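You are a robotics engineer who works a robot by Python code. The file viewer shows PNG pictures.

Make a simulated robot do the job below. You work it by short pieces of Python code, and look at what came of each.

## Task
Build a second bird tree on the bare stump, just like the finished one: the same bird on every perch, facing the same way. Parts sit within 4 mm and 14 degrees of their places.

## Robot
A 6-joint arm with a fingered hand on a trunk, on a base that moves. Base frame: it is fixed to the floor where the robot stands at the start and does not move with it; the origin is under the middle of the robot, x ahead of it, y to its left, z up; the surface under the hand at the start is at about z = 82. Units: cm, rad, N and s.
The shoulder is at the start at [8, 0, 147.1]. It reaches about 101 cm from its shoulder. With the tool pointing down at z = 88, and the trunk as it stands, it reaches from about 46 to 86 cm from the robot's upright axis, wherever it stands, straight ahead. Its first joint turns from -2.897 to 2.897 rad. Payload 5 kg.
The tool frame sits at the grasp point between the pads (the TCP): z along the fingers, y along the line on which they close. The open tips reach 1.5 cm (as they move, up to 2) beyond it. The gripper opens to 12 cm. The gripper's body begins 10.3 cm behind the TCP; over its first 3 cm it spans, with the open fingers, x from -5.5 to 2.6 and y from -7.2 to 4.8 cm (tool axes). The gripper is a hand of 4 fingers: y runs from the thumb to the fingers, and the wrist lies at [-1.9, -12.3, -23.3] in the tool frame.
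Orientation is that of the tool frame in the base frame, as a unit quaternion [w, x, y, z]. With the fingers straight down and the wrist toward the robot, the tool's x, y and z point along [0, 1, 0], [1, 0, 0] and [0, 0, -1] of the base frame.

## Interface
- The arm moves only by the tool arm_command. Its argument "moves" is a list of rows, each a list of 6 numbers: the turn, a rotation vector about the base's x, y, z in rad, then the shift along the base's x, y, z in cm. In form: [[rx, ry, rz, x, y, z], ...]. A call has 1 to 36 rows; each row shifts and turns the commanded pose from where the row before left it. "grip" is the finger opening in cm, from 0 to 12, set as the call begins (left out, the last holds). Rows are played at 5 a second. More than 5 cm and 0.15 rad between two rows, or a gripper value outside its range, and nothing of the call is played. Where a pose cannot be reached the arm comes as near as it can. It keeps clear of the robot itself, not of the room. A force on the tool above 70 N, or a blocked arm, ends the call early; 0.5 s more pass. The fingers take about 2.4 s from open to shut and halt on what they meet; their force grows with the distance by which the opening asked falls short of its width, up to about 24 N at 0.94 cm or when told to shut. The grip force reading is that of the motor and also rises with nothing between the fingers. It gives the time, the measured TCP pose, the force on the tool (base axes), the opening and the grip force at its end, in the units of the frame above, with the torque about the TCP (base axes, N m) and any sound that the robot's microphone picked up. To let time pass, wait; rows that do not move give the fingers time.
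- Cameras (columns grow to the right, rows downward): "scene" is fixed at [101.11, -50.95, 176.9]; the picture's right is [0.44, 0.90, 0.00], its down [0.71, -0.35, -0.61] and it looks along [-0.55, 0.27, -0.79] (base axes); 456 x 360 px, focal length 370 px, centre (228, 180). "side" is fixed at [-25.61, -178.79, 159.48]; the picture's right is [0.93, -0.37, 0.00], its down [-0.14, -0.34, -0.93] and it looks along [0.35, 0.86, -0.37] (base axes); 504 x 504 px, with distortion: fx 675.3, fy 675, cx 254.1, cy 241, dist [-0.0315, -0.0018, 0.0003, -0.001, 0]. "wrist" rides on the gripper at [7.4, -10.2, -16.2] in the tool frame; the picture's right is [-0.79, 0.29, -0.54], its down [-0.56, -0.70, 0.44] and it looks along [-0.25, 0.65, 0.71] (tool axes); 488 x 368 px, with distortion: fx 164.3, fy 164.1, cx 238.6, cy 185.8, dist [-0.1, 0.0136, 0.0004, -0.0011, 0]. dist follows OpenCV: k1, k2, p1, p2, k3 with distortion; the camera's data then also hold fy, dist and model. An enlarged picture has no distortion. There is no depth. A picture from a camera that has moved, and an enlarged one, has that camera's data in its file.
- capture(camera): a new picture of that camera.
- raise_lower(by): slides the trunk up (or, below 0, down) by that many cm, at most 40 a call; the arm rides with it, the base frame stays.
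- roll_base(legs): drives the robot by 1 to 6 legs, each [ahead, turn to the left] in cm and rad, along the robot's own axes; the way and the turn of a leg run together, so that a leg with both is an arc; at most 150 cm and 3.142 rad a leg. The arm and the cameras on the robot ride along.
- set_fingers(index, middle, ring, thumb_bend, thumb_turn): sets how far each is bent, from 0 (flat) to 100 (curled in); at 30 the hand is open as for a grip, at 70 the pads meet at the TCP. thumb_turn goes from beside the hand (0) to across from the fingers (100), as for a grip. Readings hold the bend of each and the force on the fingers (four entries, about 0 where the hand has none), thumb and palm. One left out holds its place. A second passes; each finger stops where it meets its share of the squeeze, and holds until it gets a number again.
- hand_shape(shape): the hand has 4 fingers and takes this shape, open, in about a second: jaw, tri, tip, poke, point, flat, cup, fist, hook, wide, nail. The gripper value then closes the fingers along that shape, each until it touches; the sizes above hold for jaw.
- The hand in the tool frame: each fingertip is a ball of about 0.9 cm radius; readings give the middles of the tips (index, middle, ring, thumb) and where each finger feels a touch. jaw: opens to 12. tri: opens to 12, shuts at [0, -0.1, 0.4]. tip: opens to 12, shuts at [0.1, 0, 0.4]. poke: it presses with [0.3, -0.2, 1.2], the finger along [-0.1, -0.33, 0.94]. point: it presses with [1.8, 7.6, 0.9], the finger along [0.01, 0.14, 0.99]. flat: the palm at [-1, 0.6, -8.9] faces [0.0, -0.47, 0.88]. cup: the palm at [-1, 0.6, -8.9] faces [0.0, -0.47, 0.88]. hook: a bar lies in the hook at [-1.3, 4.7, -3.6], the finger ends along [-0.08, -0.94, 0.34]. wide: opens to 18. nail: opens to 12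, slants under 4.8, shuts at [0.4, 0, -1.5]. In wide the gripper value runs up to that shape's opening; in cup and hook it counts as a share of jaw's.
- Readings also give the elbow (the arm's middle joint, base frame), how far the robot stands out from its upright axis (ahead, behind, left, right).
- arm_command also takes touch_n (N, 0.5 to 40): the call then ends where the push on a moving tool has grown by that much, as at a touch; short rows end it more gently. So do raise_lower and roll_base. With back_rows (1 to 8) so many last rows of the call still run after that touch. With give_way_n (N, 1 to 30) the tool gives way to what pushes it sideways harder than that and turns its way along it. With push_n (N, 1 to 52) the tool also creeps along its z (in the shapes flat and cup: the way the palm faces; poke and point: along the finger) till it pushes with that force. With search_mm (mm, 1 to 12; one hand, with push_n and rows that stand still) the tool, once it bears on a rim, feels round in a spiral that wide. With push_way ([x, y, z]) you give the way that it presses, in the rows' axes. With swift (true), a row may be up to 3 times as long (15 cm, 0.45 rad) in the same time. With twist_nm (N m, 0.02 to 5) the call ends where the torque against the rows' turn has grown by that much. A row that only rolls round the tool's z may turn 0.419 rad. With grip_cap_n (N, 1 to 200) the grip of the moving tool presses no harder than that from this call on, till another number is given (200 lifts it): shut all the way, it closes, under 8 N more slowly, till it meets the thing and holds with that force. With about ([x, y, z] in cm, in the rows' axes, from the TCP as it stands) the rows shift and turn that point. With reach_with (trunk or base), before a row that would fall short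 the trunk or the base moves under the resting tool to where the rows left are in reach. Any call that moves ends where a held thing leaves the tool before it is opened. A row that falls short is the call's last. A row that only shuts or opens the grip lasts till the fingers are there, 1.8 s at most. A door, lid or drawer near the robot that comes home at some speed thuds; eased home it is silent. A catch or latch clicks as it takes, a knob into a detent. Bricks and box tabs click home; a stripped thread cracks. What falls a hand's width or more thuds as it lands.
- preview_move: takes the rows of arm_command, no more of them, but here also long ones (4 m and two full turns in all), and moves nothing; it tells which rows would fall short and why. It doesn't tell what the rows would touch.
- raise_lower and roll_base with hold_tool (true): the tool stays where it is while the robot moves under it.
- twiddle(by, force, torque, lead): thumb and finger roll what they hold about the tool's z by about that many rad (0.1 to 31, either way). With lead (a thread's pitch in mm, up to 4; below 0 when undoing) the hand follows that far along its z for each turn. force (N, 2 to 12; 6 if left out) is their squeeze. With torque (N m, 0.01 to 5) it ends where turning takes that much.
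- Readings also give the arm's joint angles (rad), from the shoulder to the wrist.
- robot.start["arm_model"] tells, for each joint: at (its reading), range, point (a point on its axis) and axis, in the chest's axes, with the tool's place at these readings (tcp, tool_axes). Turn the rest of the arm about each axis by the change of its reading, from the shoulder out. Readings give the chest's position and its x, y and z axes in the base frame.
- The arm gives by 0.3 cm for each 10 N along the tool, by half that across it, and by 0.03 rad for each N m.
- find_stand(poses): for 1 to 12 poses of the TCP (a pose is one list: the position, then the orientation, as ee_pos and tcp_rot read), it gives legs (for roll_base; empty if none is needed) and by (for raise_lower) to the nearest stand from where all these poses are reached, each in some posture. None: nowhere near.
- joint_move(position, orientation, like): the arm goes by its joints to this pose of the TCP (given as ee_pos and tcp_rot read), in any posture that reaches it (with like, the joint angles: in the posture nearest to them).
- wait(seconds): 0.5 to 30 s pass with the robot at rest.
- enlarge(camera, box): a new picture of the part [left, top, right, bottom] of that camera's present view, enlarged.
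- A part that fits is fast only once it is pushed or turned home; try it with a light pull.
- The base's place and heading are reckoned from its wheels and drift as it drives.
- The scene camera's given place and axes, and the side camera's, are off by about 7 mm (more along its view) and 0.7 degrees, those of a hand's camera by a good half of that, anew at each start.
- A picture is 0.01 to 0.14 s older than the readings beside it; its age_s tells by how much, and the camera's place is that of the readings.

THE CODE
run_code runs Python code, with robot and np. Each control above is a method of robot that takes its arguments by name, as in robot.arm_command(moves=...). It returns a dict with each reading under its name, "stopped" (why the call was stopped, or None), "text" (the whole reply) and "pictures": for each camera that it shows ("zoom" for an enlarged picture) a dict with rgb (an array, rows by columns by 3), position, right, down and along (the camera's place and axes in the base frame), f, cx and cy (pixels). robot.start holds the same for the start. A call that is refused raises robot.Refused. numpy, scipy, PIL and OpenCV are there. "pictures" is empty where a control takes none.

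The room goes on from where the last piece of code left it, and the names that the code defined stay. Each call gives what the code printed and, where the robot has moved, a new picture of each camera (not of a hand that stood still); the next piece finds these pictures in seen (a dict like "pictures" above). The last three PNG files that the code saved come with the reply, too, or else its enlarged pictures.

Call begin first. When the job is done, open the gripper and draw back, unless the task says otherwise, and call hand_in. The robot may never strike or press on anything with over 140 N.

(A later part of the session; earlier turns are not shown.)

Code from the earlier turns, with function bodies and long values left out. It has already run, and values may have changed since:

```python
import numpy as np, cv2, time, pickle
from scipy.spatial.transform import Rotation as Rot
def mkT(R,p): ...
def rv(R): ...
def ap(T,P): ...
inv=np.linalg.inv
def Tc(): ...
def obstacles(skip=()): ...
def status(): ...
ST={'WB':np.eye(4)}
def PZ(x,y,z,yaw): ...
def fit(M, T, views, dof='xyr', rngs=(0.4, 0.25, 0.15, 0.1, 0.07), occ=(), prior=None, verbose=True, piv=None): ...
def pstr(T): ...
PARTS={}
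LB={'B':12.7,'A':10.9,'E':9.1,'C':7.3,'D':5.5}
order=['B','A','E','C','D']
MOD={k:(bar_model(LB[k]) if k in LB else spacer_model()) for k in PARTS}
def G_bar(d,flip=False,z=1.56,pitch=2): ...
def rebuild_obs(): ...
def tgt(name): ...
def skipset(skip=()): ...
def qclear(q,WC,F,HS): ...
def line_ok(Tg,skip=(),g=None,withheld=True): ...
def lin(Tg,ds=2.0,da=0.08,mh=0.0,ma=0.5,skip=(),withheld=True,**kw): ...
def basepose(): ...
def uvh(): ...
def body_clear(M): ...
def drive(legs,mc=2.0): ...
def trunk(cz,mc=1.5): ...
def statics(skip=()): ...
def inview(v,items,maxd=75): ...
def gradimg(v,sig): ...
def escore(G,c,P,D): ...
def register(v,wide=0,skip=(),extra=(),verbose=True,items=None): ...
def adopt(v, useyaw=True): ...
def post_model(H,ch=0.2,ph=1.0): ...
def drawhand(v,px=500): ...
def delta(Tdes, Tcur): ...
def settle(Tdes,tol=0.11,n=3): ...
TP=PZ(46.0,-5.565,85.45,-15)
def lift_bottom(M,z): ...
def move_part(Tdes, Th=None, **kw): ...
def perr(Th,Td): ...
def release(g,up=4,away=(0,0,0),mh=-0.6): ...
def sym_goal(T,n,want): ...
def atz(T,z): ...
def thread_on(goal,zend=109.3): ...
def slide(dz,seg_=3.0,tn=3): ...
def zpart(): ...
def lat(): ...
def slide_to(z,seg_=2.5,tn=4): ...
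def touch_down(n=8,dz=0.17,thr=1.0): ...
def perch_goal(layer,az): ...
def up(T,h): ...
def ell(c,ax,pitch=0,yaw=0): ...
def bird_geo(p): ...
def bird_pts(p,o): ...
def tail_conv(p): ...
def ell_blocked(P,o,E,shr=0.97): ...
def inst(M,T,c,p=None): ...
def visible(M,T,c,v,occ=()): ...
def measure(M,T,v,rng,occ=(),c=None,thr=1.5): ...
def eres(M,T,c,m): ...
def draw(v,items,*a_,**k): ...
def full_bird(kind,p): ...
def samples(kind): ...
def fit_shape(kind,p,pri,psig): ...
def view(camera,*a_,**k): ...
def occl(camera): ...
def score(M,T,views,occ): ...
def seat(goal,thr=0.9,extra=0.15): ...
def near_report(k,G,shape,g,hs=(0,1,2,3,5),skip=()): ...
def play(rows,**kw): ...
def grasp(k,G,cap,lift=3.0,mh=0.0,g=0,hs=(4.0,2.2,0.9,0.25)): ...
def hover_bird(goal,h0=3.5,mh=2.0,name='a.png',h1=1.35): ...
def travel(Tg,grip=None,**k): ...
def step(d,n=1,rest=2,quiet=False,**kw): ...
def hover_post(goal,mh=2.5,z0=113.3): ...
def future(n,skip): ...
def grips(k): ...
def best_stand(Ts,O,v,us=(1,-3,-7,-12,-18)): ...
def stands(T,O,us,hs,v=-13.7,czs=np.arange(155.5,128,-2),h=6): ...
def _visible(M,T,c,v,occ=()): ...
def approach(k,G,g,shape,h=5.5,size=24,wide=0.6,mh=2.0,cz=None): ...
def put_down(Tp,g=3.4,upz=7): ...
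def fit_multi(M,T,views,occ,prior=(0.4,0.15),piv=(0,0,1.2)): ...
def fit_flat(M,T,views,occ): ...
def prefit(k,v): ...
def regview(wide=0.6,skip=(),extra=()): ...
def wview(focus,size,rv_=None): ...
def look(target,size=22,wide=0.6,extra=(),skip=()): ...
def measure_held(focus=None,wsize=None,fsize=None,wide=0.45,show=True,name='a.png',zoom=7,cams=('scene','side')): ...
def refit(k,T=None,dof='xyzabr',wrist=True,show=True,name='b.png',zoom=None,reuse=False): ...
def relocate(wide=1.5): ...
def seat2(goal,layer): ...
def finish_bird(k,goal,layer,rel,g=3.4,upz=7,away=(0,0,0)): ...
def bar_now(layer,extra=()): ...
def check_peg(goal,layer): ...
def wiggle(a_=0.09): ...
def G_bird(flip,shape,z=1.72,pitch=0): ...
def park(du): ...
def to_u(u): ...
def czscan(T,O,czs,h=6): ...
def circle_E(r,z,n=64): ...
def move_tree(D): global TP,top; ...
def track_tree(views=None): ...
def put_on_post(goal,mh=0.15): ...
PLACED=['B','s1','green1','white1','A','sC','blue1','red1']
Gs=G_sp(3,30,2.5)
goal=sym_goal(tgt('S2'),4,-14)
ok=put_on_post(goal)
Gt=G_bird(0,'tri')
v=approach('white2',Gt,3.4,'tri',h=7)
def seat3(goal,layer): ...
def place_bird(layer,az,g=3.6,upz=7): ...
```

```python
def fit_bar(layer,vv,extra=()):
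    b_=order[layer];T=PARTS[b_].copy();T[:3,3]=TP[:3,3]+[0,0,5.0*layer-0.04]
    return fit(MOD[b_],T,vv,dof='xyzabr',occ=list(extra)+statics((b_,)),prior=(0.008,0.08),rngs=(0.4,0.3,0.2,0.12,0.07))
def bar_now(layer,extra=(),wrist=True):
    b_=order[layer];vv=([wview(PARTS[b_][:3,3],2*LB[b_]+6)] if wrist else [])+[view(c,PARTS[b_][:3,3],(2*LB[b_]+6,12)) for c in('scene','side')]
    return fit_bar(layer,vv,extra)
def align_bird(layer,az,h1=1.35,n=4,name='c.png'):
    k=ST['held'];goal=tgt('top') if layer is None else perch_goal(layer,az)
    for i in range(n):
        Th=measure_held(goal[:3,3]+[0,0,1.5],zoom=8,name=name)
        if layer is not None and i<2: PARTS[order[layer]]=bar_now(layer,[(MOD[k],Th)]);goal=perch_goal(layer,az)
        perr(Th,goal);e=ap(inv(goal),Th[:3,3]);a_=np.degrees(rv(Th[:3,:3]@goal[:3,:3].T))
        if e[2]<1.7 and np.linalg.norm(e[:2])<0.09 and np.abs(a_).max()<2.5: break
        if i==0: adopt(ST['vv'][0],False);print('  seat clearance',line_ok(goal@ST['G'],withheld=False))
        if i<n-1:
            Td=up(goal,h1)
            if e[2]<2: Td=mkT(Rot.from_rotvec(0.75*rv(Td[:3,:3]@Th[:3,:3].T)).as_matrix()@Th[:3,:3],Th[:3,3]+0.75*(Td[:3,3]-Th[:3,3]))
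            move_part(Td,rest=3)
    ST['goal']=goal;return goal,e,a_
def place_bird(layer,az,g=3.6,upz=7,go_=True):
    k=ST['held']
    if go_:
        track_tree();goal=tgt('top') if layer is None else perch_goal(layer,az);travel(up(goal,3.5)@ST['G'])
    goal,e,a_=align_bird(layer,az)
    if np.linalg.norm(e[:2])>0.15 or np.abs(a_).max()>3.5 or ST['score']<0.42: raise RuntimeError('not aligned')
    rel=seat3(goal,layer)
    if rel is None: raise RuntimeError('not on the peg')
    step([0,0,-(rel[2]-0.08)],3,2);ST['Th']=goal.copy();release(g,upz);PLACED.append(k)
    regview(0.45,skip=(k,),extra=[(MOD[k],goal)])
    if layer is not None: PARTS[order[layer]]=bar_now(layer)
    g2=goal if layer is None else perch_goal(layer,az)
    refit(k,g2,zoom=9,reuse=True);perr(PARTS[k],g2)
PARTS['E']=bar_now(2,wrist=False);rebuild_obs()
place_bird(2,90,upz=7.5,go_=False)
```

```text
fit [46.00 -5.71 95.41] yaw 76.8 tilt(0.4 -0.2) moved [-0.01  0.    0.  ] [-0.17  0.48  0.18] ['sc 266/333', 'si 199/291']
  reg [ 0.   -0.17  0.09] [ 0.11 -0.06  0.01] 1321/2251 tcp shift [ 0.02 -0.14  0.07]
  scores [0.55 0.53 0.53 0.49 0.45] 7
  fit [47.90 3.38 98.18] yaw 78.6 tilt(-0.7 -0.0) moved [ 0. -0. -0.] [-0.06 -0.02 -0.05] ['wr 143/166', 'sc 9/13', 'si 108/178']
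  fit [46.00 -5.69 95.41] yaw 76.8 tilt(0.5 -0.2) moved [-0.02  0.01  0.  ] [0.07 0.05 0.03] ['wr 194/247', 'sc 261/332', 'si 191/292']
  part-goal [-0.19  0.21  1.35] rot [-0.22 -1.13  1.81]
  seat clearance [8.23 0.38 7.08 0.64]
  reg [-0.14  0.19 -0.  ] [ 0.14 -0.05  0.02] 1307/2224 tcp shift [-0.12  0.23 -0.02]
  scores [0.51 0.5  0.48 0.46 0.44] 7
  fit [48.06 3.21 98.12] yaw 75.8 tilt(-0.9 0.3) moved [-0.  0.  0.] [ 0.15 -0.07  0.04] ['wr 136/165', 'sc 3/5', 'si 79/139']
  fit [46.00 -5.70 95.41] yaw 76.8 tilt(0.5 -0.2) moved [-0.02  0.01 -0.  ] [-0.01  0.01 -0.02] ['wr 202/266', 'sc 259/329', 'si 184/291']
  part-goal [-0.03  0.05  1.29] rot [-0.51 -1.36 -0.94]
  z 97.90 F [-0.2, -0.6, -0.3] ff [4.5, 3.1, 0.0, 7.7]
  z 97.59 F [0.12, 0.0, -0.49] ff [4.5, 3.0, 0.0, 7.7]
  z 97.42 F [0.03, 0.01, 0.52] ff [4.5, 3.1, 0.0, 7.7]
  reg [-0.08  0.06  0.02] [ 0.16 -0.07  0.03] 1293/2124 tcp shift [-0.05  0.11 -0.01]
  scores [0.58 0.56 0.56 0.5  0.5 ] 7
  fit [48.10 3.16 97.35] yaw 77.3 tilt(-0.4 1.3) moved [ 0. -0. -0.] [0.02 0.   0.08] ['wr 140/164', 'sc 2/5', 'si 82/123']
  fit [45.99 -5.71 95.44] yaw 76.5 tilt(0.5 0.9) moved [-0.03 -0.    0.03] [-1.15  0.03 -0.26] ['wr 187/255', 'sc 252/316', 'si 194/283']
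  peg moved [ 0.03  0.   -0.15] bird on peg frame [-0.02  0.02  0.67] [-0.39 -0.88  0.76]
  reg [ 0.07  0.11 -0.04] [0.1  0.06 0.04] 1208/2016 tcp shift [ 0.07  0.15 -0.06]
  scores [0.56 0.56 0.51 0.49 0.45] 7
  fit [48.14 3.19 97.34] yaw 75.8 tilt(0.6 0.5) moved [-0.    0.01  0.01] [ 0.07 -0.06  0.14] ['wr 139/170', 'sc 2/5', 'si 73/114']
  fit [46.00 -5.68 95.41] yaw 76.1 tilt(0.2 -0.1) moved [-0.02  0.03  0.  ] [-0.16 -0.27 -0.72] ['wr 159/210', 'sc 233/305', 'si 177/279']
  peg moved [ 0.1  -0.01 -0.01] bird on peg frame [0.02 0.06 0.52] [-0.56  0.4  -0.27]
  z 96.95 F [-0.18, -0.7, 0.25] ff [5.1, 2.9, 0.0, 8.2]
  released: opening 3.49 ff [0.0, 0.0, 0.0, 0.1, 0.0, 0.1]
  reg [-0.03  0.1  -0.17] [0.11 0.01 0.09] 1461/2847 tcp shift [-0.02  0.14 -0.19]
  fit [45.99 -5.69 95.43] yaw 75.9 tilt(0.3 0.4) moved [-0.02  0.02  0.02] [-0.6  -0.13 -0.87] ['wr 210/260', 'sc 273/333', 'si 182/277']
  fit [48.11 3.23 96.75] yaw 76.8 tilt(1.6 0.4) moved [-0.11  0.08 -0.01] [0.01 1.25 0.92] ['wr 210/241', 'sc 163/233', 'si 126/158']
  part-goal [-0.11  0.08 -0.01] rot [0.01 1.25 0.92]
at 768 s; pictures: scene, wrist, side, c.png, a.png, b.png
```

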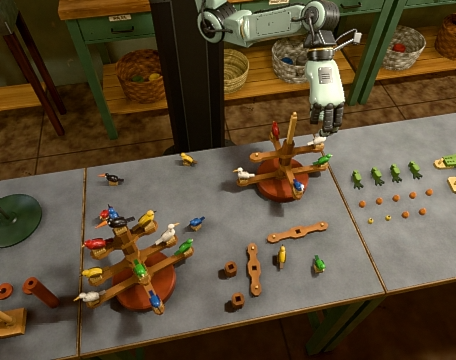

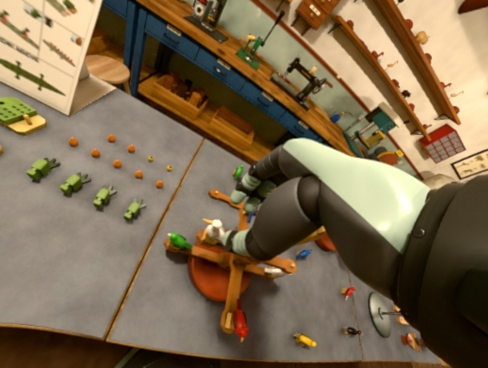

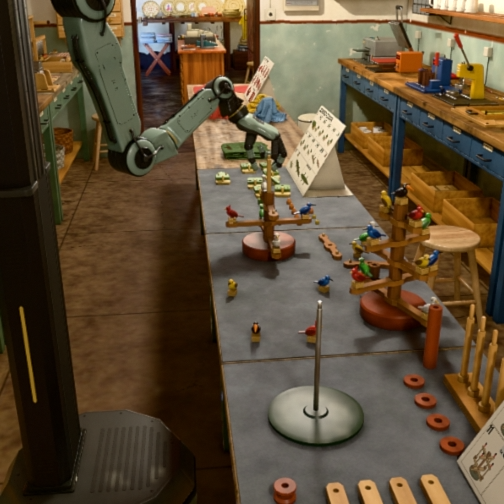

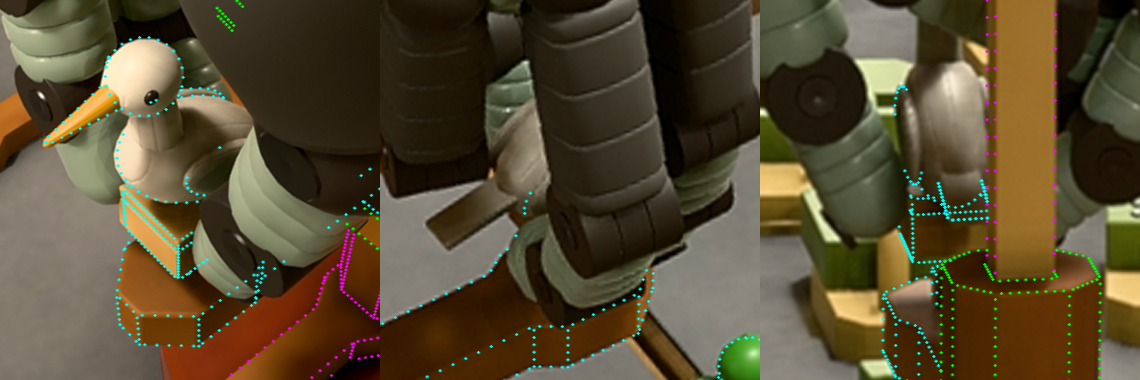

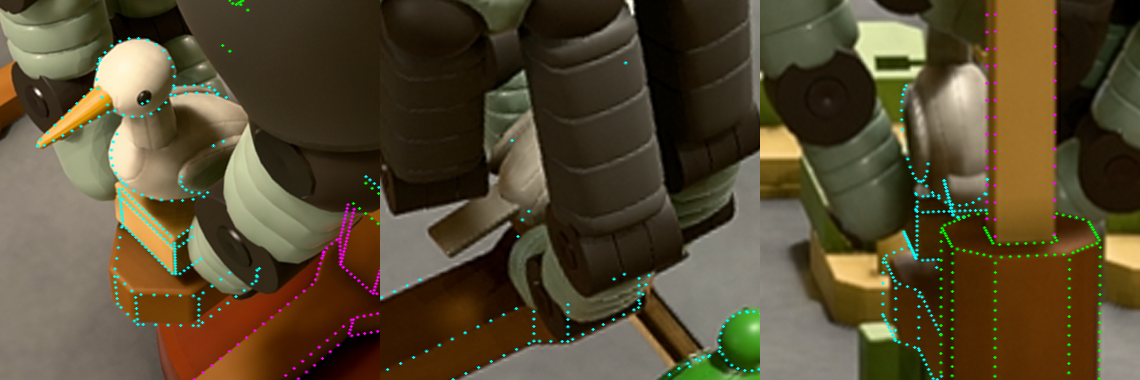

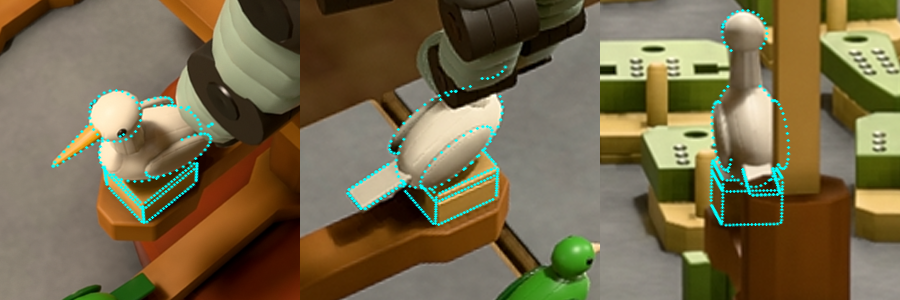

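```python
print(status())
print(uvh())
print(PLACED)
for k,p in PARTS.items(): print(k, {a:(np.round(b,2).tolist() if isinstance(b,np.ndarray) and b.size<5 else (b if not isinstance(b,np.ndarray) else '..')) for a,b in p.items()} if isinstance(p,dict) else p)
import os; print(os.listdir('.')[:80])
```

```text
t 768.3 p [ 48.15   2.81 106.  ] cmd [ 48.24   2.8  106.08] F [-0.4, 0.8, 0.8] open 3.49 gf 0.0 ff [0.0, 0.0, 0.0, 0.0, 0.0, 0.0] q [-0.72  0.17  0.    1.9  -0.46 -1.55  0.73] chestz 155.5
None
[ -7.35 -13.14 -15.19]
['B', 's1', 'green1', 'white1', 'A', 'sC', 'blue1', 'red1', 'E', 'sN', 'white2']
B [[-0.23  0.97 -0.01 46.06]
 [-0.97 -0.23  0.   -5.72]
 [-0.    0.01  1.   85.4 ]
 [ 0.    0.    0.    1.  ]]
A [[-0.97 -0.23 -0.   46.04]
 [ 0.23 -0.97 -0.   -5.73]
 [-0.   -0.    1.   90.39]
 [ 0.    0.    0.    1.  ]]
E [[ 0.24 -0.97  0.01 45.99]
 [ 0.97  0.24  0.01 -5.69]
 [-0.01  0.    1.   95.43]
 [ 0.    0.    0.    1.  ]]
C [[  0.19  -0.98   0.    63.85]
 [  0.98   0.19   0.   -11.09]
 [  0.     0.     1.    81.8 ]
 [  0.     0.     0.     1.  ]]
D [[  0.92   0.4    0.    68.03]
 [ -0.4    0.92  -0.   -27.53]
 [ -0.     0.     1.    81.8 ]
 [  0.     0.     0.     1.  ]]
s1 [[ 0.24 -0.97 -0.   46.04]
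 [ 0.97  0.24 -0.01 -5.71]
 [ 0.01  0.    1.   86.82]
 [ 0.    0.    0.    1.  ]]
sM [[  1.     0.04   0.    65.85]
 [ -0.04   1.    -0.   -33.43]
 [ -0.     0.     1.    81.8 ]
 [  0.     0.     0.     1.  ]]
sN [[ 0.23 -0.97  0.01 45.99]
 [ 0.97  0.23  0.01 -5.76]
 [-0.01  0.    1.   96.8 ]
 [ 0.    0.    0.    1.  ]]
sF [[  0.97   0.26   0.    74.15]
 [ -0.26   0.97  -0.   -35.56]
 [ -0.     0.     1.    81.8 ]
 [  0.     0.     0.     1.  ]]
sC [[ 0.97  0.25 -0.   46.02]
 [-0.25  0.97  0.   -5.72]
 [ 0.   -0.    1.   91.82]
 [ 0.    0.    0.    1.  ]]
red2 [[  0.74   0.67   0.    34.99]
 [ -0.67   0.74   0.   -58.79]
 [  0.     0.     1.    81.82]
 [  0.     0.     0.     1.  ]]
white1 [[ -0.25   0.97   0.01  43.12]
 [ -0.97  -0.25  -0.   -18.08]
 [  0.    -0.01   1.    86.8 ]
 [  0.     0.     0.     1.  ]]
black [[ -0.39   0.92   0.    23.21]
 [ -0.92  -0.39   0.   -53.53]
 [  0.     0.     1.    81.82]
 [  0.     0.     0.     1.  ]]
red1 [[-0.97 -0.24 -0.   35.39]
 [ 0.24 -0.97  0.02 -3.25]
 [-0.01  0.02  1.   91.78]
 [ 0.    0.    0.    1.  ]]
blue1 [[ 0.97  0.23 -0.01 56.7 ]
 [-0.23  0.97 -0.02 -8.22]
 [ 0.    0.02  1.   91.81]
 [ 0.    0.    0.    1.  ]]
blue2 [[  0.35   0.94   0.    49.05]
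 [ -0.94   0.35   0.   -36.37]
 [  0.     0.     1.    81.82]
 [  0.     0.     0.     1.  ]]
green1 [[ 0.24 -0.97  0.02 48.94]
 [ 0.97  0.24 -0.01  6.69]
 [ 0.01  0.02  1.   86.85]
 [ 0.    0.    0.    1.  ]]
yellow1 [[ -0.61   0.79   0.    26.01]
 [ -0.79  -0.61   0.   -29.57]
 [  0.     0.     1.    81.82]
 [  0.     0.     0.     1.  ]]
white2 [[ 0.23 -0.97  0.03 48.11]
 [ 0.97  0.23  0.01  3.23]
 [-0.01  0.03  1.   96.75]
 [ 0.    0.    0.    1.  ]]
green2 [[  0.95   0.32   0.    75.55]
 [ -0.32   0.95   0.   -11.8 ]
 [  0.     0.     1.    81.82]
 [  0.     0.     0.     1.  ]]
yellow2 [[ -0.86  -0.51   0.    68.58]
 [  0.51  -0.86   0.   -19.43]
 [  0.     0.     1.    81.82]
 [  0.     0.     0.     1.  ]]
['now.json', 'lib13.py', '.link', 'lib9.py', 'lib3.py', '.new', 'lib12.py', 'a.png', 'lib4.py', 'lib9b.py', '.mark', 'lib8.py', 'c.png', 'scene.png', 'lib11.py', '.shown', 'lib10.py', 'lib6.py', 'lib14.py', 'lib2.py', 'printed.txt', 'lib5.py', 'lib7.py', 'pics', 'lib1.py', 'side.png', 'b.png']
at 768 s; pictures: none, as the robot has not moved
```

```python
import re
src={}
for i in ['1','2','3','4','5','6','7','8','9','9b','10','11','12','13','14']:
    t=open('lib%s.py'%i).read()
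    for m in re.finditer(r'^def (\w+)\(.*?(?=^\S|\Z)',t,flags=re.S|re.M): 
        pass
    blocks=re.split(r'\n(?=\S)',t)
    for b in blocks:
        m=re.match(r'def (\w+)\(',b)
        if m: src[m.group(1)]=(i,b)
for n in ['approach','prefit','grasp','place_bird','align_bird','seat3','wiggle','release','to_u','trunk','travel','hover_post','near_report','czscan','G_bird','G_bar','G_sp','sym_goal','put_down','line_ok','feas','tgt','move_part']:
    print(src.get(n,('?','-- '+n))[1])
```

```text
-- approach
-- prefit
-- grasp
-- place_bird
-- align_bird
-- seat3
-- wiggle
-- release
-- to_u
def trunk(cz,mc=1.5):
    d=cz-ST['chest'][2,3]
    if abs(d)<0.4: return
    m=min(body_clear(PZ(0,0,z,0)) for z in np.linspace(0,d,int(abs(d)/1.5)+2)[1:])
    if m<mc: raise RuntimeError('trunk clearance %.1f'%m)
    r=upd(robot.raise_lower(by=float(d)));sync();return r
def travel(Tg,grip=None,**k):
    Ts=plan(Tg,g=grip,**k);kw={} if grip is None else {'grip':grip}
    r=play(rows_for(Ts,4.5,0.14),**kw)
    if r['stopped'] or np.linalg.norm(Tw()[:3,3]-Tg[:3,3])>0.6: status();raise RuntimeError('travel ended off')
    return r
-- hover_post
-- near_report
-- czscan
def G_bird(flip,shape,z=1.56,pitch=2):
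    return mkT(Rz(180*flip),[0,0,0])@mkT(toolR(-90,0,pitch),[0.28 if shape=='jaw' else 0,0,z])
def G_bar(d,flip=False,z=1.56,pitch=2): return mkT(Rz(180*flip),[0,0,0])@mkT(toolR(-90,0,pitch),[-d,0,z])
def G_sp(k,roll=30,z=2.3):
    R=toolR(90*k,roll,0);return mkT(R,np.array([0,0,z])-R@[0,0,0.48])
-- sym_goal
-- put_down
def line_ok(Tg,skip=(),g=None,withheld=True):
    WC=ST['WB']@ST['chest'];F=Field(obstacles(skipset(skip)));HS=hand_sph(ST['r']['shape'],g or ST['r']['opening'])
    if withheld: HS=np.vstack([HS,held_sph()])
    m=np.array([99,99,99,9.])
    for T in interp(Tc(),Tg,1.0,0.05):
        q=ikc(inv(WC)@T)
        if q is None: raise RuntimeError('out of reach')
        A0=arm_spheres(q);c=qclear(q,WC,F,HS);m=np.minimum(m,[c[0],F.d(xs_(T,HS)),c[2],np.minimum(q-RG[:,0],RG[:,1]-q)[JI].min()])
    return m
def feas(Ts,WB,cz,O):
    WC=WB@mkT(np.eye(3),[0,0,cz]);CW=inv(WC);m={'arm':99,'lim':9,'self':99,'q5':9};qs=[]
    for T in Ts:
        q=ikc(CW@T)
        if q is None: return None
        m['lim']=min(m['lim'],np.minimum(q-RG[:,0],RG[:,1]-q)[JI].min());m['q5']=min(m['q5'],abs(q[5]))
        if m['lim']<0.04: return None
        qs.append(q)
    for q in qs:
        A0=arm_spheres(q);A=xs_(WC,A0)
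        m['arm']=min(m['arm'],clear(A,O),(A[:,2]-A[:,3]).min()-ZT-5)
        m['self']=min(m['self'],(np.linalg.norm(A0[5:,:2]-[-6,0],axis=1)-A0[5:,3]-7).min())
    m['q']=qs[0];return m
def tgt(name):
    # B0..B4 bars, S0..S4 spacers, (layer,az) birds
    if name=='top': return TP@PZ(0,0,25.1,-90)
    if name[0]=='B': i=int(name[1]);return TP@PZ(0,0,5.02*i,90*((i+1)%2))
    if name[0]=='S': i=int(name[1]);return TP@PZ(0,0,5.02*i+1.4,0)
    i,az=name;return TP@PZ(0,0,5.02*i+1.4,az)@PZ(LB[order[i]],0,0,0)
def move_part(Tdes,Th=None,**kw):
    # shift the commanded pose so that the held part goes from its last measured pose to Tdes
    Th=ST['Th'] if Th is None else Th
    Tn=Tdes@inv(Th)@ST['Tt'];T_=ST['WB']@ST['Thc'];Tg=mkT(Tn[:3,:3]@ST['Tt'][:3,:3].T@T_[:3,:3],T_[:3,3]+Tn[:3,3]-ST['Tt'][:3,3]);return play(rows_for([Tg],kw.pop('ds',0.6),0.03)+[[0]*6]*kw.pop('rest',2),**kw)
at 768 s; pictures: none, as the robot has not moved
```

```python
to_u(-19)
status()
k='yellow1';G=G_bird(1,'jaw');T=PARTS[k]@G;print(pstr(T))
print(czscan(T,obstacles((k,)),[135,140,144,148,152,155.5]))
print(near_report(k,G,'jaw',3.4))
print(czscan(tgt((2,-90))@G,obstacles((k,)),[140,144,148,152,155.5]))
print(czscan(tgt((2,-90))@G_bird(0,'tri'),obstacles((k,)),[140,144,148,152,155.5]))
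```

```text
plan ends: arm 12.2 27.7 hand 2.9 18.7 self 7.8 11.3
  path nodes 3 rows 22 min clear [12.27  2.53]
  drove: clear 20.0 stopped None uvh [-18.77 -13.16 -15.41]
  reg [-0.43  0.2   0.09] [-0.01 -0.03 -0.02] 2937/5784 tcp shift [-0.42  0.2   0.1 ]
  uvh [-19.23 -13.06 -15.43]
t 776.7 p [ 34.98 -26.78 121.06] cmd [ 34.98 -26.78 121.06] F [0.7, 0.9, -0.2] open 3.49 gf 0.1 ff [0.1, 0.0, 0.1, 0.1, 0.0, 0.1] q [ 0.13  0.35  0.    2.18  0.08 -1.89 -0.08] chestz 155.5
[26.09 -29.47 83.54] yaw 52.5 tilt(0.0 0.0)
[(135, (1.7, 0.31, 2.14, 1.8)), (140, (6.7, 0.4, 2.03, 0.4)), (144, (9.9, 0.49, 1.92, -0.2)), (148, (10.2, 0.59, 1.81, -0.4)), (152, (10.2, 0.7, 1.69, -0.4)), (155.5, (10.2, 0.8, 1.57, -0.4))]
None
{'yellow1': np.float64(0.51)}
[(140, (9.7, 0.22, 1.93, 8.1)), (144, (9.7, 0.32, 1.87, 7.3)), (148, (9.7, 0.43, 1.8, 6.8)), (152, (9.7, 0.54, 1.72, 6.3)), (155.5, (9.7, 0.63, 1.64, 6.0))]
None
[(140, None), (144, None), (148, None), (152, None), (155.5, None)]
None
at 777 s; pictures: scene, wrist, side, 3249_zoom.png, 3250_zoom.png, 3251_zoom.png
```

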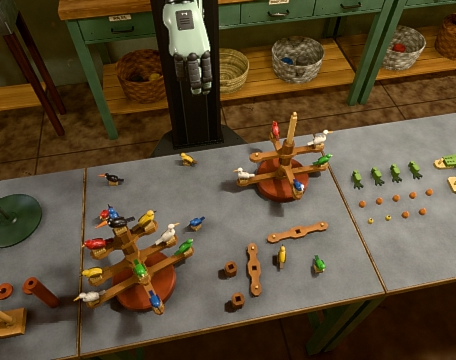

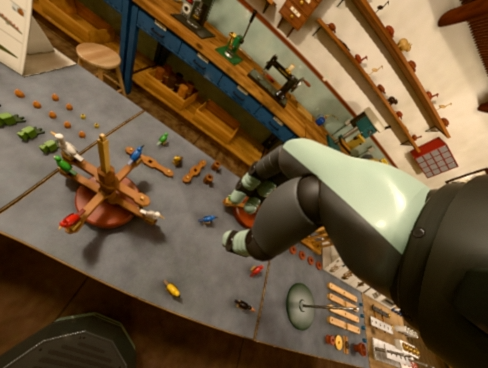

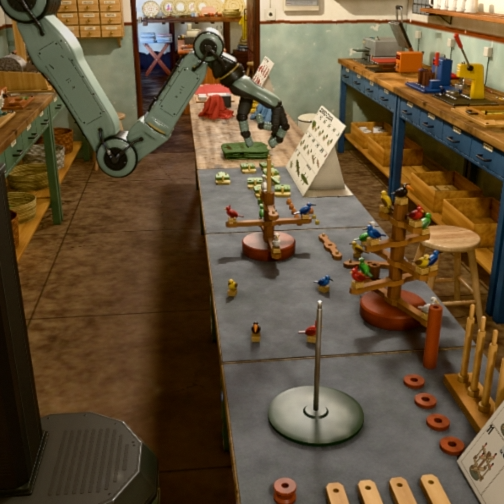

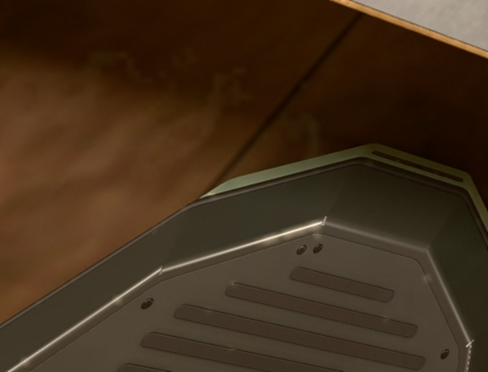

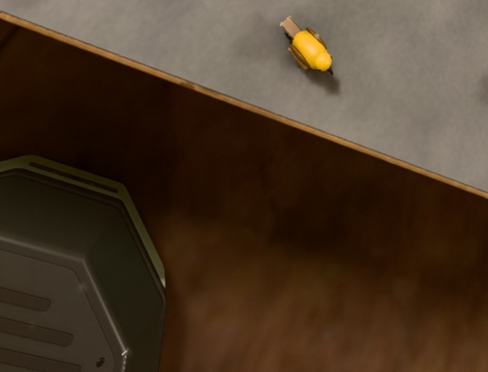

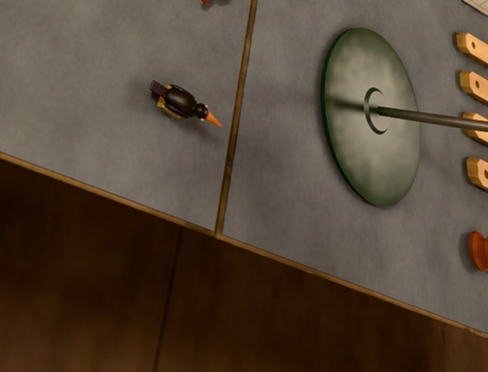

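```python
to_u(-23)
print(czscan(T,obstacles((k,)),[140,144,148,152,155.5]))
print(czscan(tgt((2,-90))@G,obstacles((k,)),[148,152,155.5]))
v=approach(k,G,3.4,'jaw',h=6)
prefit(k,v);status()
```

```text
plan ends: arm 28.2 28.2 hand 22.8 22.9 self 11.3 11.3
  path nodes 2 rows 2 min clear [28.23 22.89]
  drove: clear 23.2 stopped None uvh [-23.43 -13.2  -15.55]
  reg [-0.21 -0.14  0.16] [ 0.03 -0.13  0.01] 2789/5438 tcp shift [-0.17 -0.13  0.18]
  uvh [-23.56 -13.37 -15.54]
[(140, (6.8, 0.51, 1.92, 2.8)), (144, (9.9, 0.6, 1.82, 2.5)), (148, (10.2, 0.69, 1.71, 2.4)), (152, (10.2, 0.8, 1.58, 2.5)), (155.5, (10.2, 0.9, 1.46, 2.5))]
None
[(148, (9.7, 0.48, 1.65, 8.2)), (152, (9.7, 0.59, 1.57, 7.8)), (155.5, (9.7, 0.68, 1.49, 7.6))]
None
  plan ends: arm 28.3 23.6 hand 23.7 7.9 self 11.2 5.5
  path nodes 2 rows 13 min clear [23.6   7.88]
  reg [ 0.39 -0.04 -0.01] [ 0.01 -0.1   0.06] 1312/1934 tcp shift [ 0.44 -0.03 -0.  ]
  true-cmd [ 0.33 -0.09 -0.09] [-0.06  0.03 -0.06]
  descent clearance (arm, hand, self, joint) [12.15 14.09  5.42  0.94] to part 0.67
  fit [26.01 -29.59 81.82] yaw -127.4 tilt(0.0 0.0) moved [-0.01 -0.02  0.  ] [0.   0.   0.12] ['wr 131/213', 'sc 169/203', 'si 186/251']
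  wrist score 0.47
t 790.9 p [ 26.38 -29.57  89.4 ] cmd [ 26.49 -29.51  89.49] F [0.3, -0.1, -0.1] open 3.45 gf 0.1 ff [0.0, 0.0, 0.0, 0.0, 0.0, 0.0] q [ 0.14 -0.04  0.    1.67 -0.18 -1.01  0.29] chestz 155.7
at 791 s; pictures: scene, wrist, side, b.png
```

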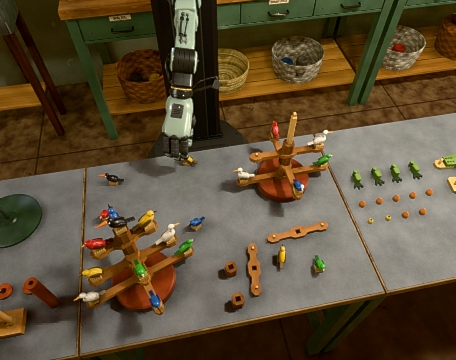

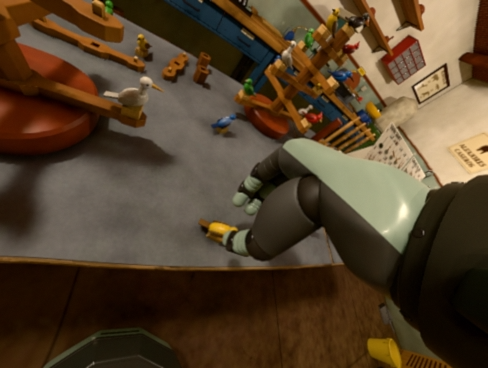

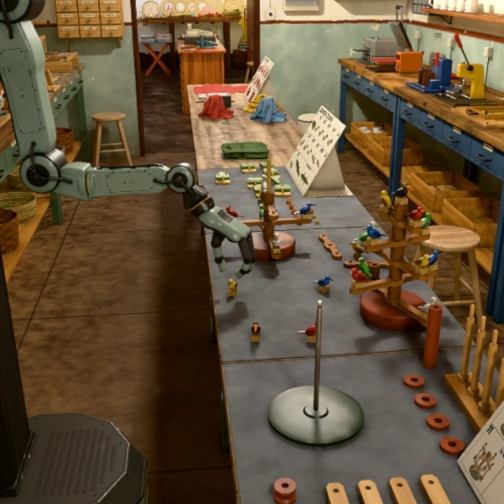

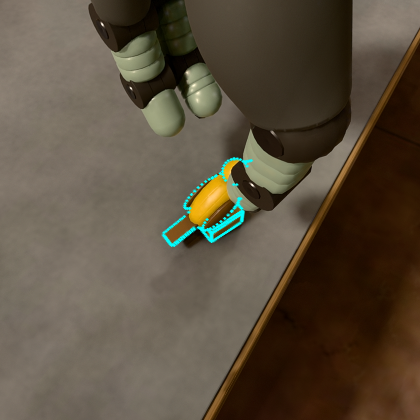

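```python
grasp(k,G,8,lift=5)
status()
Th=measure_held();print(pstr(Th),pstr(inv(ST['G'])))
```

```text
at grip [-0.01 -0.04 -0.03] [0.0, 0.1, 0.1, 0.0, 2.4, 0.1]
  raised [-0.03 -0.02 -0.01] [0.0, 0.0, 0.1, 0.0, 0.7, 0.0]
  closed 1.61 8.2 [4.4, 3.3, 0.0, 0.1, 8.3, 0.1] [[0.75, 1.01, 0.48], [-1.08, 0.88, 0.45], None, [-0.02, -1.14, 0.42]]
  lifted 1.61 [4.3, 3.3, 0.0, 0.0, 7.8, 0.0]
t 801.2 p [ 25.98 -29.53  88.62] cmd [ 26.   -29.5   88.55] F [0.3, 0.5, -0.5] open 1.61 gf 7.6 ff [4.3, 3.3, 0.0, 0.0, 7.8, 0.0] q [ 0.15 -0.04  0.    1.65 -0.17 -0.98  0.28] chestz 155.7
  reg [-0.24 -0.01 -0.03] [-0.02 -0.1  -0.08] 992/1456 tcp shift [-0.23 -0.02 -0.02]
  scores [0.56 0.56 0.56 0.52 0.49] 7
  fit [25.73 -29.41 86.97] yaw -131.4 tilt(1.9 -2.2) moved [-0. -0.  0.] [ 0.01 -0.01  0.01] ['wr 119/146', 'sc 69/90', 'si 123/193']
[25.73 -29.41 86.97] yaw -131.4 tilt(1.9 -2.2) [0.10 -0.09 1.62] yaw -175.9 tilt(-0.7 2.8)
at 801 s; pictures: scene, wrist, side, a.png
```

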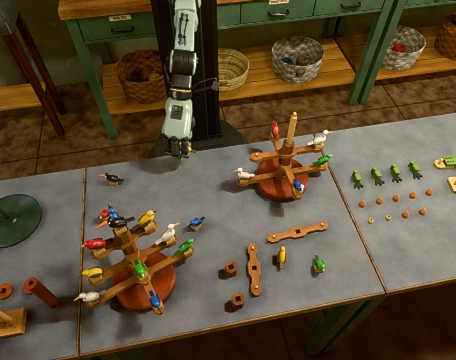

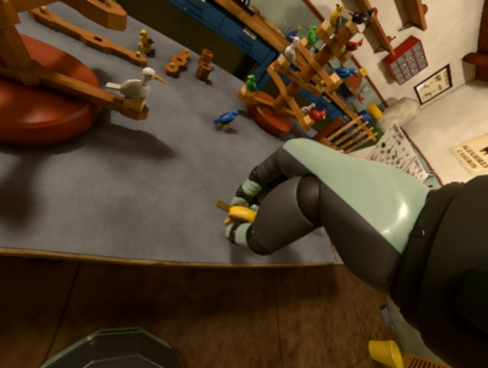

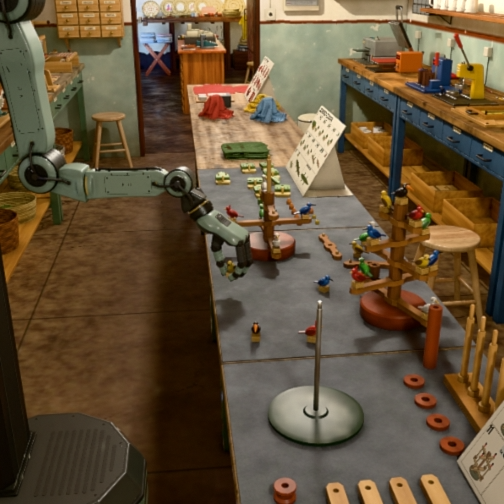

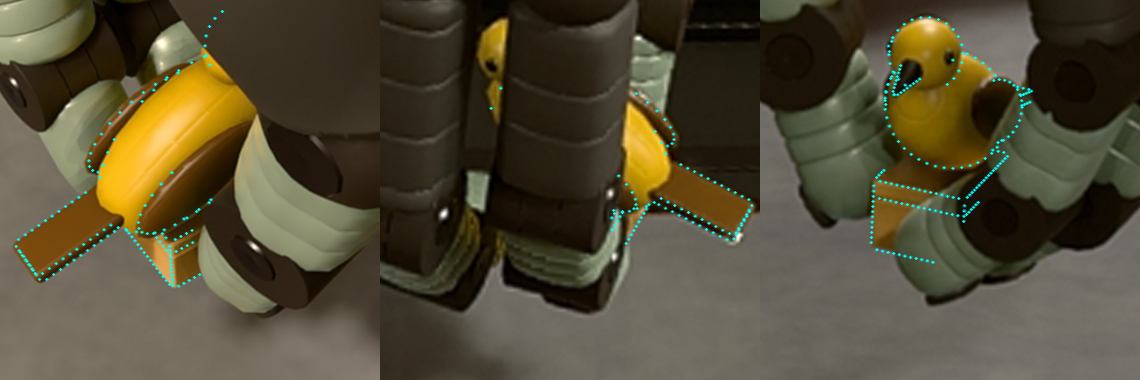

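```python
place_bird(2,-90,g=3.6,upz=7,go_=True);status()
```

```text
tree moved [-0. -0.] -0.02
  plan ends: arm 17.2 11.7 hand 5.0 2.6 self 5.3 10.3
  path nodes 3 rows 19 min clear [11.73  2.59]
  reg [ 0.07 -0.    0.02] [ 0.12  0.03 -0.05] 2198/3273 tcp shift [ 0.05  0.02 -0.01]
  scores [0.59 0.53 0.51 0.39 0.38] 7
  fit [43.69 -14.43 100.16] yaw -104.9 tilt(0.3 1.8) moved [-0.    0.01 -0.  ] [0.15 0.13 0.02] ['wr 122/140', '-', 'si 135/185']
  fit [45.98 -5.69 95.43] yaw 75.9 tilt(0.6 0.3) moved [-0.04  0.02  0.02] [ 0.09  0.3  -0.01] ['wr 246/301', 'sc 265/321', 'si 177/277']
  part-goal [-0.09  0.08  3.27] rot [-1.57 -0.41 -0.81]
  seat clearance [10.48  0.28 10.22  0.82]
  reg [-0.17  0.01  0.04] [-0.    0.03  0.08] 2172/3169 tcp shift [-0.16  0.02  0.03]
  scores [0.59 0.59 0.59 0.5  0.49] 7
  fit [43.65 -14.62 98.34] yaw -103.1 tilt(-0.4 1.2) moved [ 0. -0. -0.] [ 0.01 -0.01  0.  ] ['wr 117/139', 'sc 0/1', 'si 134/183']
  fit [45.98 -5.69 95.42] yaw 75.9 tilt(0.6 0.3) moved [-0.04  0.02  0.01] [ 0.01 -0.05 -0.02] ['wr 208/265', 'sc 232/272', 'si 119/216']
  part-goal [-0.13 -0.11  1.45] rot [-0.9  -0.93  1.05]
  reg [-0.17 -0.05 -0.1 ] [ 0.13  0.05 -0.  ] 2159/3171 tcp shift [-0.19 -0.02 -0.13]
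  scores [0.61 0.6  0.6  0.57 0.55] 7
  fit [43.75 -14.50 98.22] yaw -103.4 tilt(0.0 0.4) moved [0. 0. 0.] [ 0.02 -0.09  0.09] ['wr 116/131', 'sc 1/1', 'si 138/185']
  part-goal [-0.02  0.    1.33] rot [-0.13 -0.54  0.7 ]
  z 98.30 F [-0.2, 0.1, 0.9] ff [4.2, 3.2, 0.1, 7.4]
  z 97.94 F [-0.33, -0.13, 0.41] ff [4.7, 3.4, 0.0, 8.0]
  z 97.53 F [-0.18, -0.32, 0.27] ff [4.5, 3.5, 0.0, 7.9]
  reg [-0.21 -0.04 -0.14] [-0.03 -0.2   0.08] 2083/3158 tcp shift [-0.15 -0.04 -0.1 ]
  scores [0.56 0.52 0.51 0.51 0.51] 7
  fit [43.90 -14.53 97.34] yaw -101.7 tilt(0.5 -1.5) moved [-0.01  0.   -0.  ] [ 0.03  0.35 -0.15] ['wr 110/130', '-', 'si 126/184']
  fit [45.99 -5.68 95.43] yaw 76.9 tilt(-0.1 -1.8) moved [-0.03  0.03  0.02] [ 2.11 -0.72  0.96] ['wr 203/260', 'sc 216/244', 'si 92/173']
  peg moved [ 0.14 -0.07 -0.35] bird on peg frame [-0.07 -0.03  0.8 ] [-0.38  0.57  1.41]
  reg [-0.04  0.02 -0.09] [ 0.04 -0.02  0.09] 1773/2996 tcp shift [-0.02  0.04 -0.09]
  scores [0.61 0.6  0.6  0.6  0.59] 7
  fit [43.86 -14.54 97.39] yaw -106.6 tilt(1.2 0.3) moved [-0. -0. -0.] [ 0.02  0.01 -0.01] ['wr 123/143', '-', 'si 147/189']
  fit [46.00 -5.74 95.46] yaw 76.8 tilt(0.8 1.2) moved [-0.01 -0.03  0.05] [-0.98  0.18  0.86] ['wr 203/246', 'sc 210/238', 'si 76/151']
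  peg moved [ 0.16 -0.06  0.19] bird on peg frame [ 0.01 -0.08  0.31] [ 0.9   0.38 -3.36]
  z 97.14 F [-0.25, 0.33, -0.64] ff [4.6, 3.0, 0.1, 7.7]
  released: opening 3.41 ff [0.1, 0.0, 0.1, 0.1, 0.0, 0.0]
  reg [-0.15 -0.03 -0.05] [ 0.15  0.04 -0.04] 2207/3654 tcp shift [-0.17  0.01 -0.09]
  fit [46.02 -5.71 95.43] yaw 76.7 tilt(0.5 -0.2) moved [0.   0.   0.02] [ 0.47 -0.12  0.76] ['wr 218/269', 'sc 251/292', 'si 136/216']
  fit [43.89 -14.53 96.81] yaw -103.6 tilt(1.1 0.3) moved [-0.04  0.03 -0.  ] [-0.53  0.59 -0.28] ['wr 162/212', 'sc 190/243', 'si 148/247']
  part-goal [-0.04  0.03 -0.  ] rot [-0.53  0.59 -0.28]
t 820.4 p [ 44.03 -14.69 105.75] cmd [ 44.07 -14.62 105.7 ] F [-0.6, -1.1, 0.4] open 3.41 gf 0.1 ff [0.1, 0.1, 0.0, 0.0, 0.1, 0.1] q [-0.18  0.32  0.    1.67 -0.09 -1.33  0.11] chestz 155.7
at 820 s; pictures: scene, wrist, side, c.png, a.png, b.png
```

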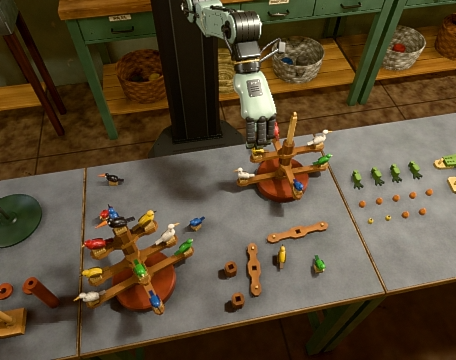

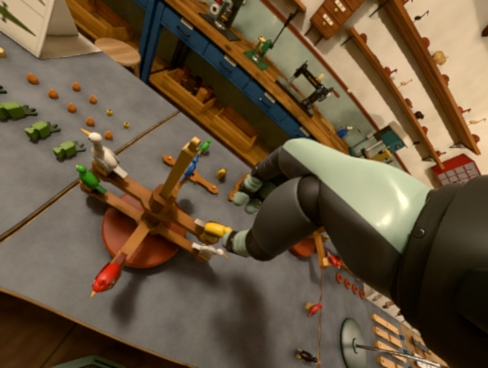

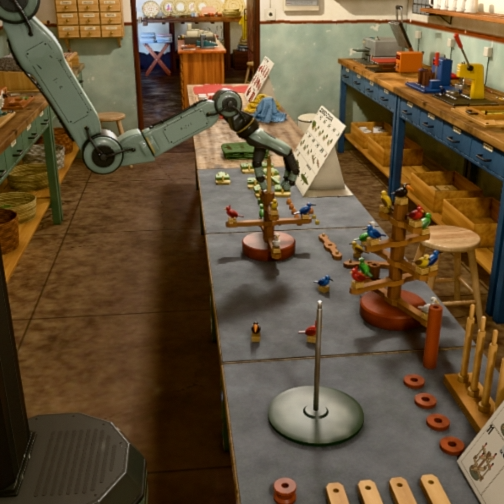

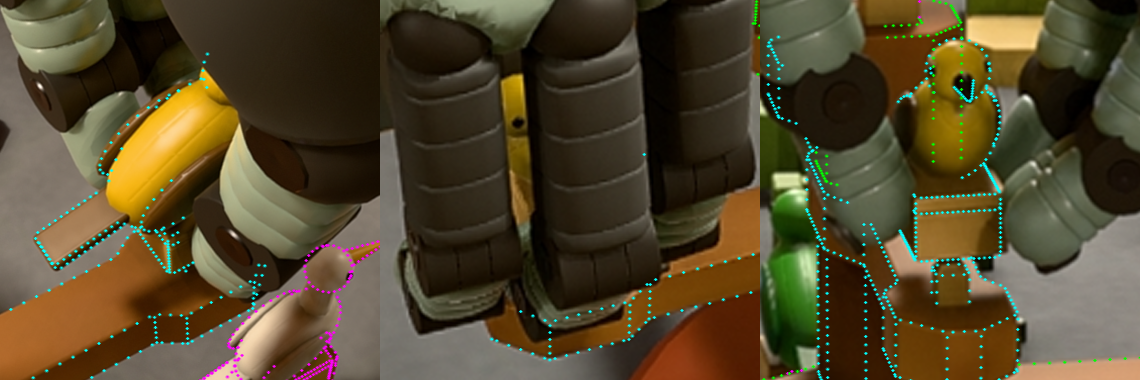

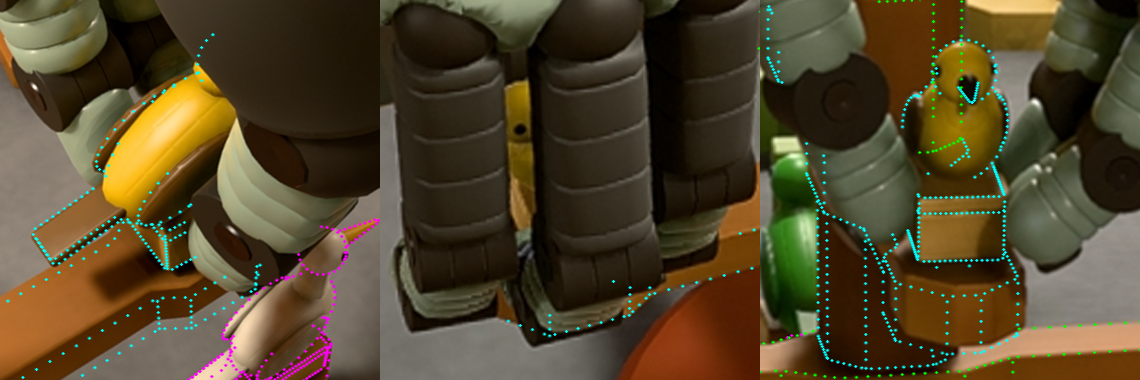

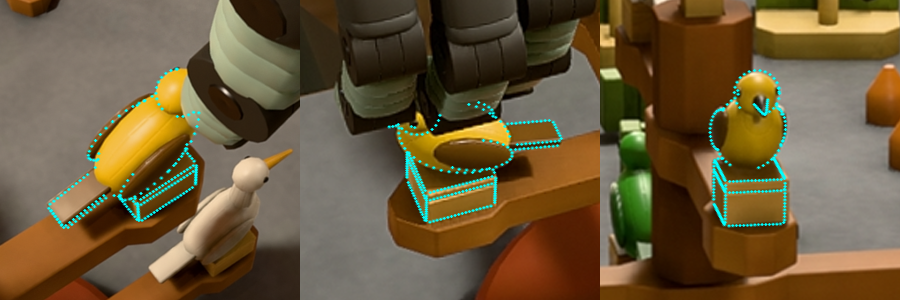

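```python
print(PLACED)
k='C';O=obstacles((k,))
def WBu(u):
    u0=uvh()[0];return ST['WB']@PZ(0,0,0,0) if False else None
print(ST['WB'],ST['chest'])
for d in (3.4,3.8,4.2,4.6,5.0):
  for f in (0,1):
    for s in (1,-1):
        G=G_bar(d*s,f,z=1.72,pitch=0);print(d*s,f,pstr(PARTS[k]@G),end=' ');near_report(k,G,'tri',3.0)
print(LB)
```

```text
['B', 's1', 'green1', 'white1', 'A', 'sC', 'blue1', 'red1', 'E', 'sN', 'white2', 'yellow1']
[[ 1.    0.02  0.    0.11]
 [-0.02  1.   -0.   -0.58]
 [-0.    0.    1.    0.  ]
 [ 0.    0.    0.    1.  ]] [[  0.97   0.25   0.   -25.63]
 [ -0.25   0.97   0.    -6.62]
 [  0.     0.     1.   155.67]
 [  0.     0.     0.     1.  ]]
3.4 0 [63.21 -14.43 83.52] yaw 79.1 tilt(0.0 0.0) -3.4 0 [64.50 -7.75 83.52] yaw 79.1 tilt(0.0 0.0) 3.4 1 [64.50 -7.75 83.52] yaw -100.9 tilt(0.0 0.0) -3.4 1 [63.21 -14.43 83.52] yaw -100.9 tilt(0.0 0.0) 3.8 0 [63.14 -14.82 83.52] yaw 79.1 tilt(0.0 0.0) -3.8 0 [64.57 -7.36 83.52] yaw 79.1 tilt(0.0 0.0) 3.8 1 [64.57 -7.36 83.52] yaw -100.9 tilt(0.0 0.0) -3.8 1 [63.14 -14.82 83.52] yaw -100.9 tilt(0.0 0.0) 4.2 0 [63.06 -15.22 83.52] yaw 79.1 tilt(0.0 0.0) -4.2 0 [64.65 -6.97 83.52] yaw 79.1 tilt(0.0 0.0) 4.2 1 [64.65 -6.97 83.52] yaw -100.9 tilt(0.0 0.0) -4.2 1 [63.06 -15.22 83.52] yaw -100.9 tilt(0.0 0.0) 4.6 0 [62.99 -15.61 83.52] yaw 79.1 tilt(0.0 0.0) -4.6 0 [64.72 -6.57 83.52] yaw 79.1 tilt(0.0 0.0) 4.6 1 [64.72 -6.57 83.52] yaw -100.9 tilt(0.0 0.0) -4.6 1 [62.99 -15.61 83.52] yaw -100.9 tilt(0.0 0.0) 5.0 0 [62.91 -16.00 83.52] yaw 79.1 tilt(0.0 0.0) -5.0 0 [64.80 -6.18 83.52] yaw 79.1 tilt(0.0 0.0) 5.0 1 [64.80 -6.18 83.52] yaw -100.9 tilt(0.0 0.0) -5.0 1 [62.91 -16.00 83.52] yaw -100.9 tilt(0.0 0.0) {'B': 12.7, 'A': 10.9, 'E': 9.1, 'C': 7.3, 'D': 5.5}
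at 820 s; pictures: none, as the robot has not moved
```

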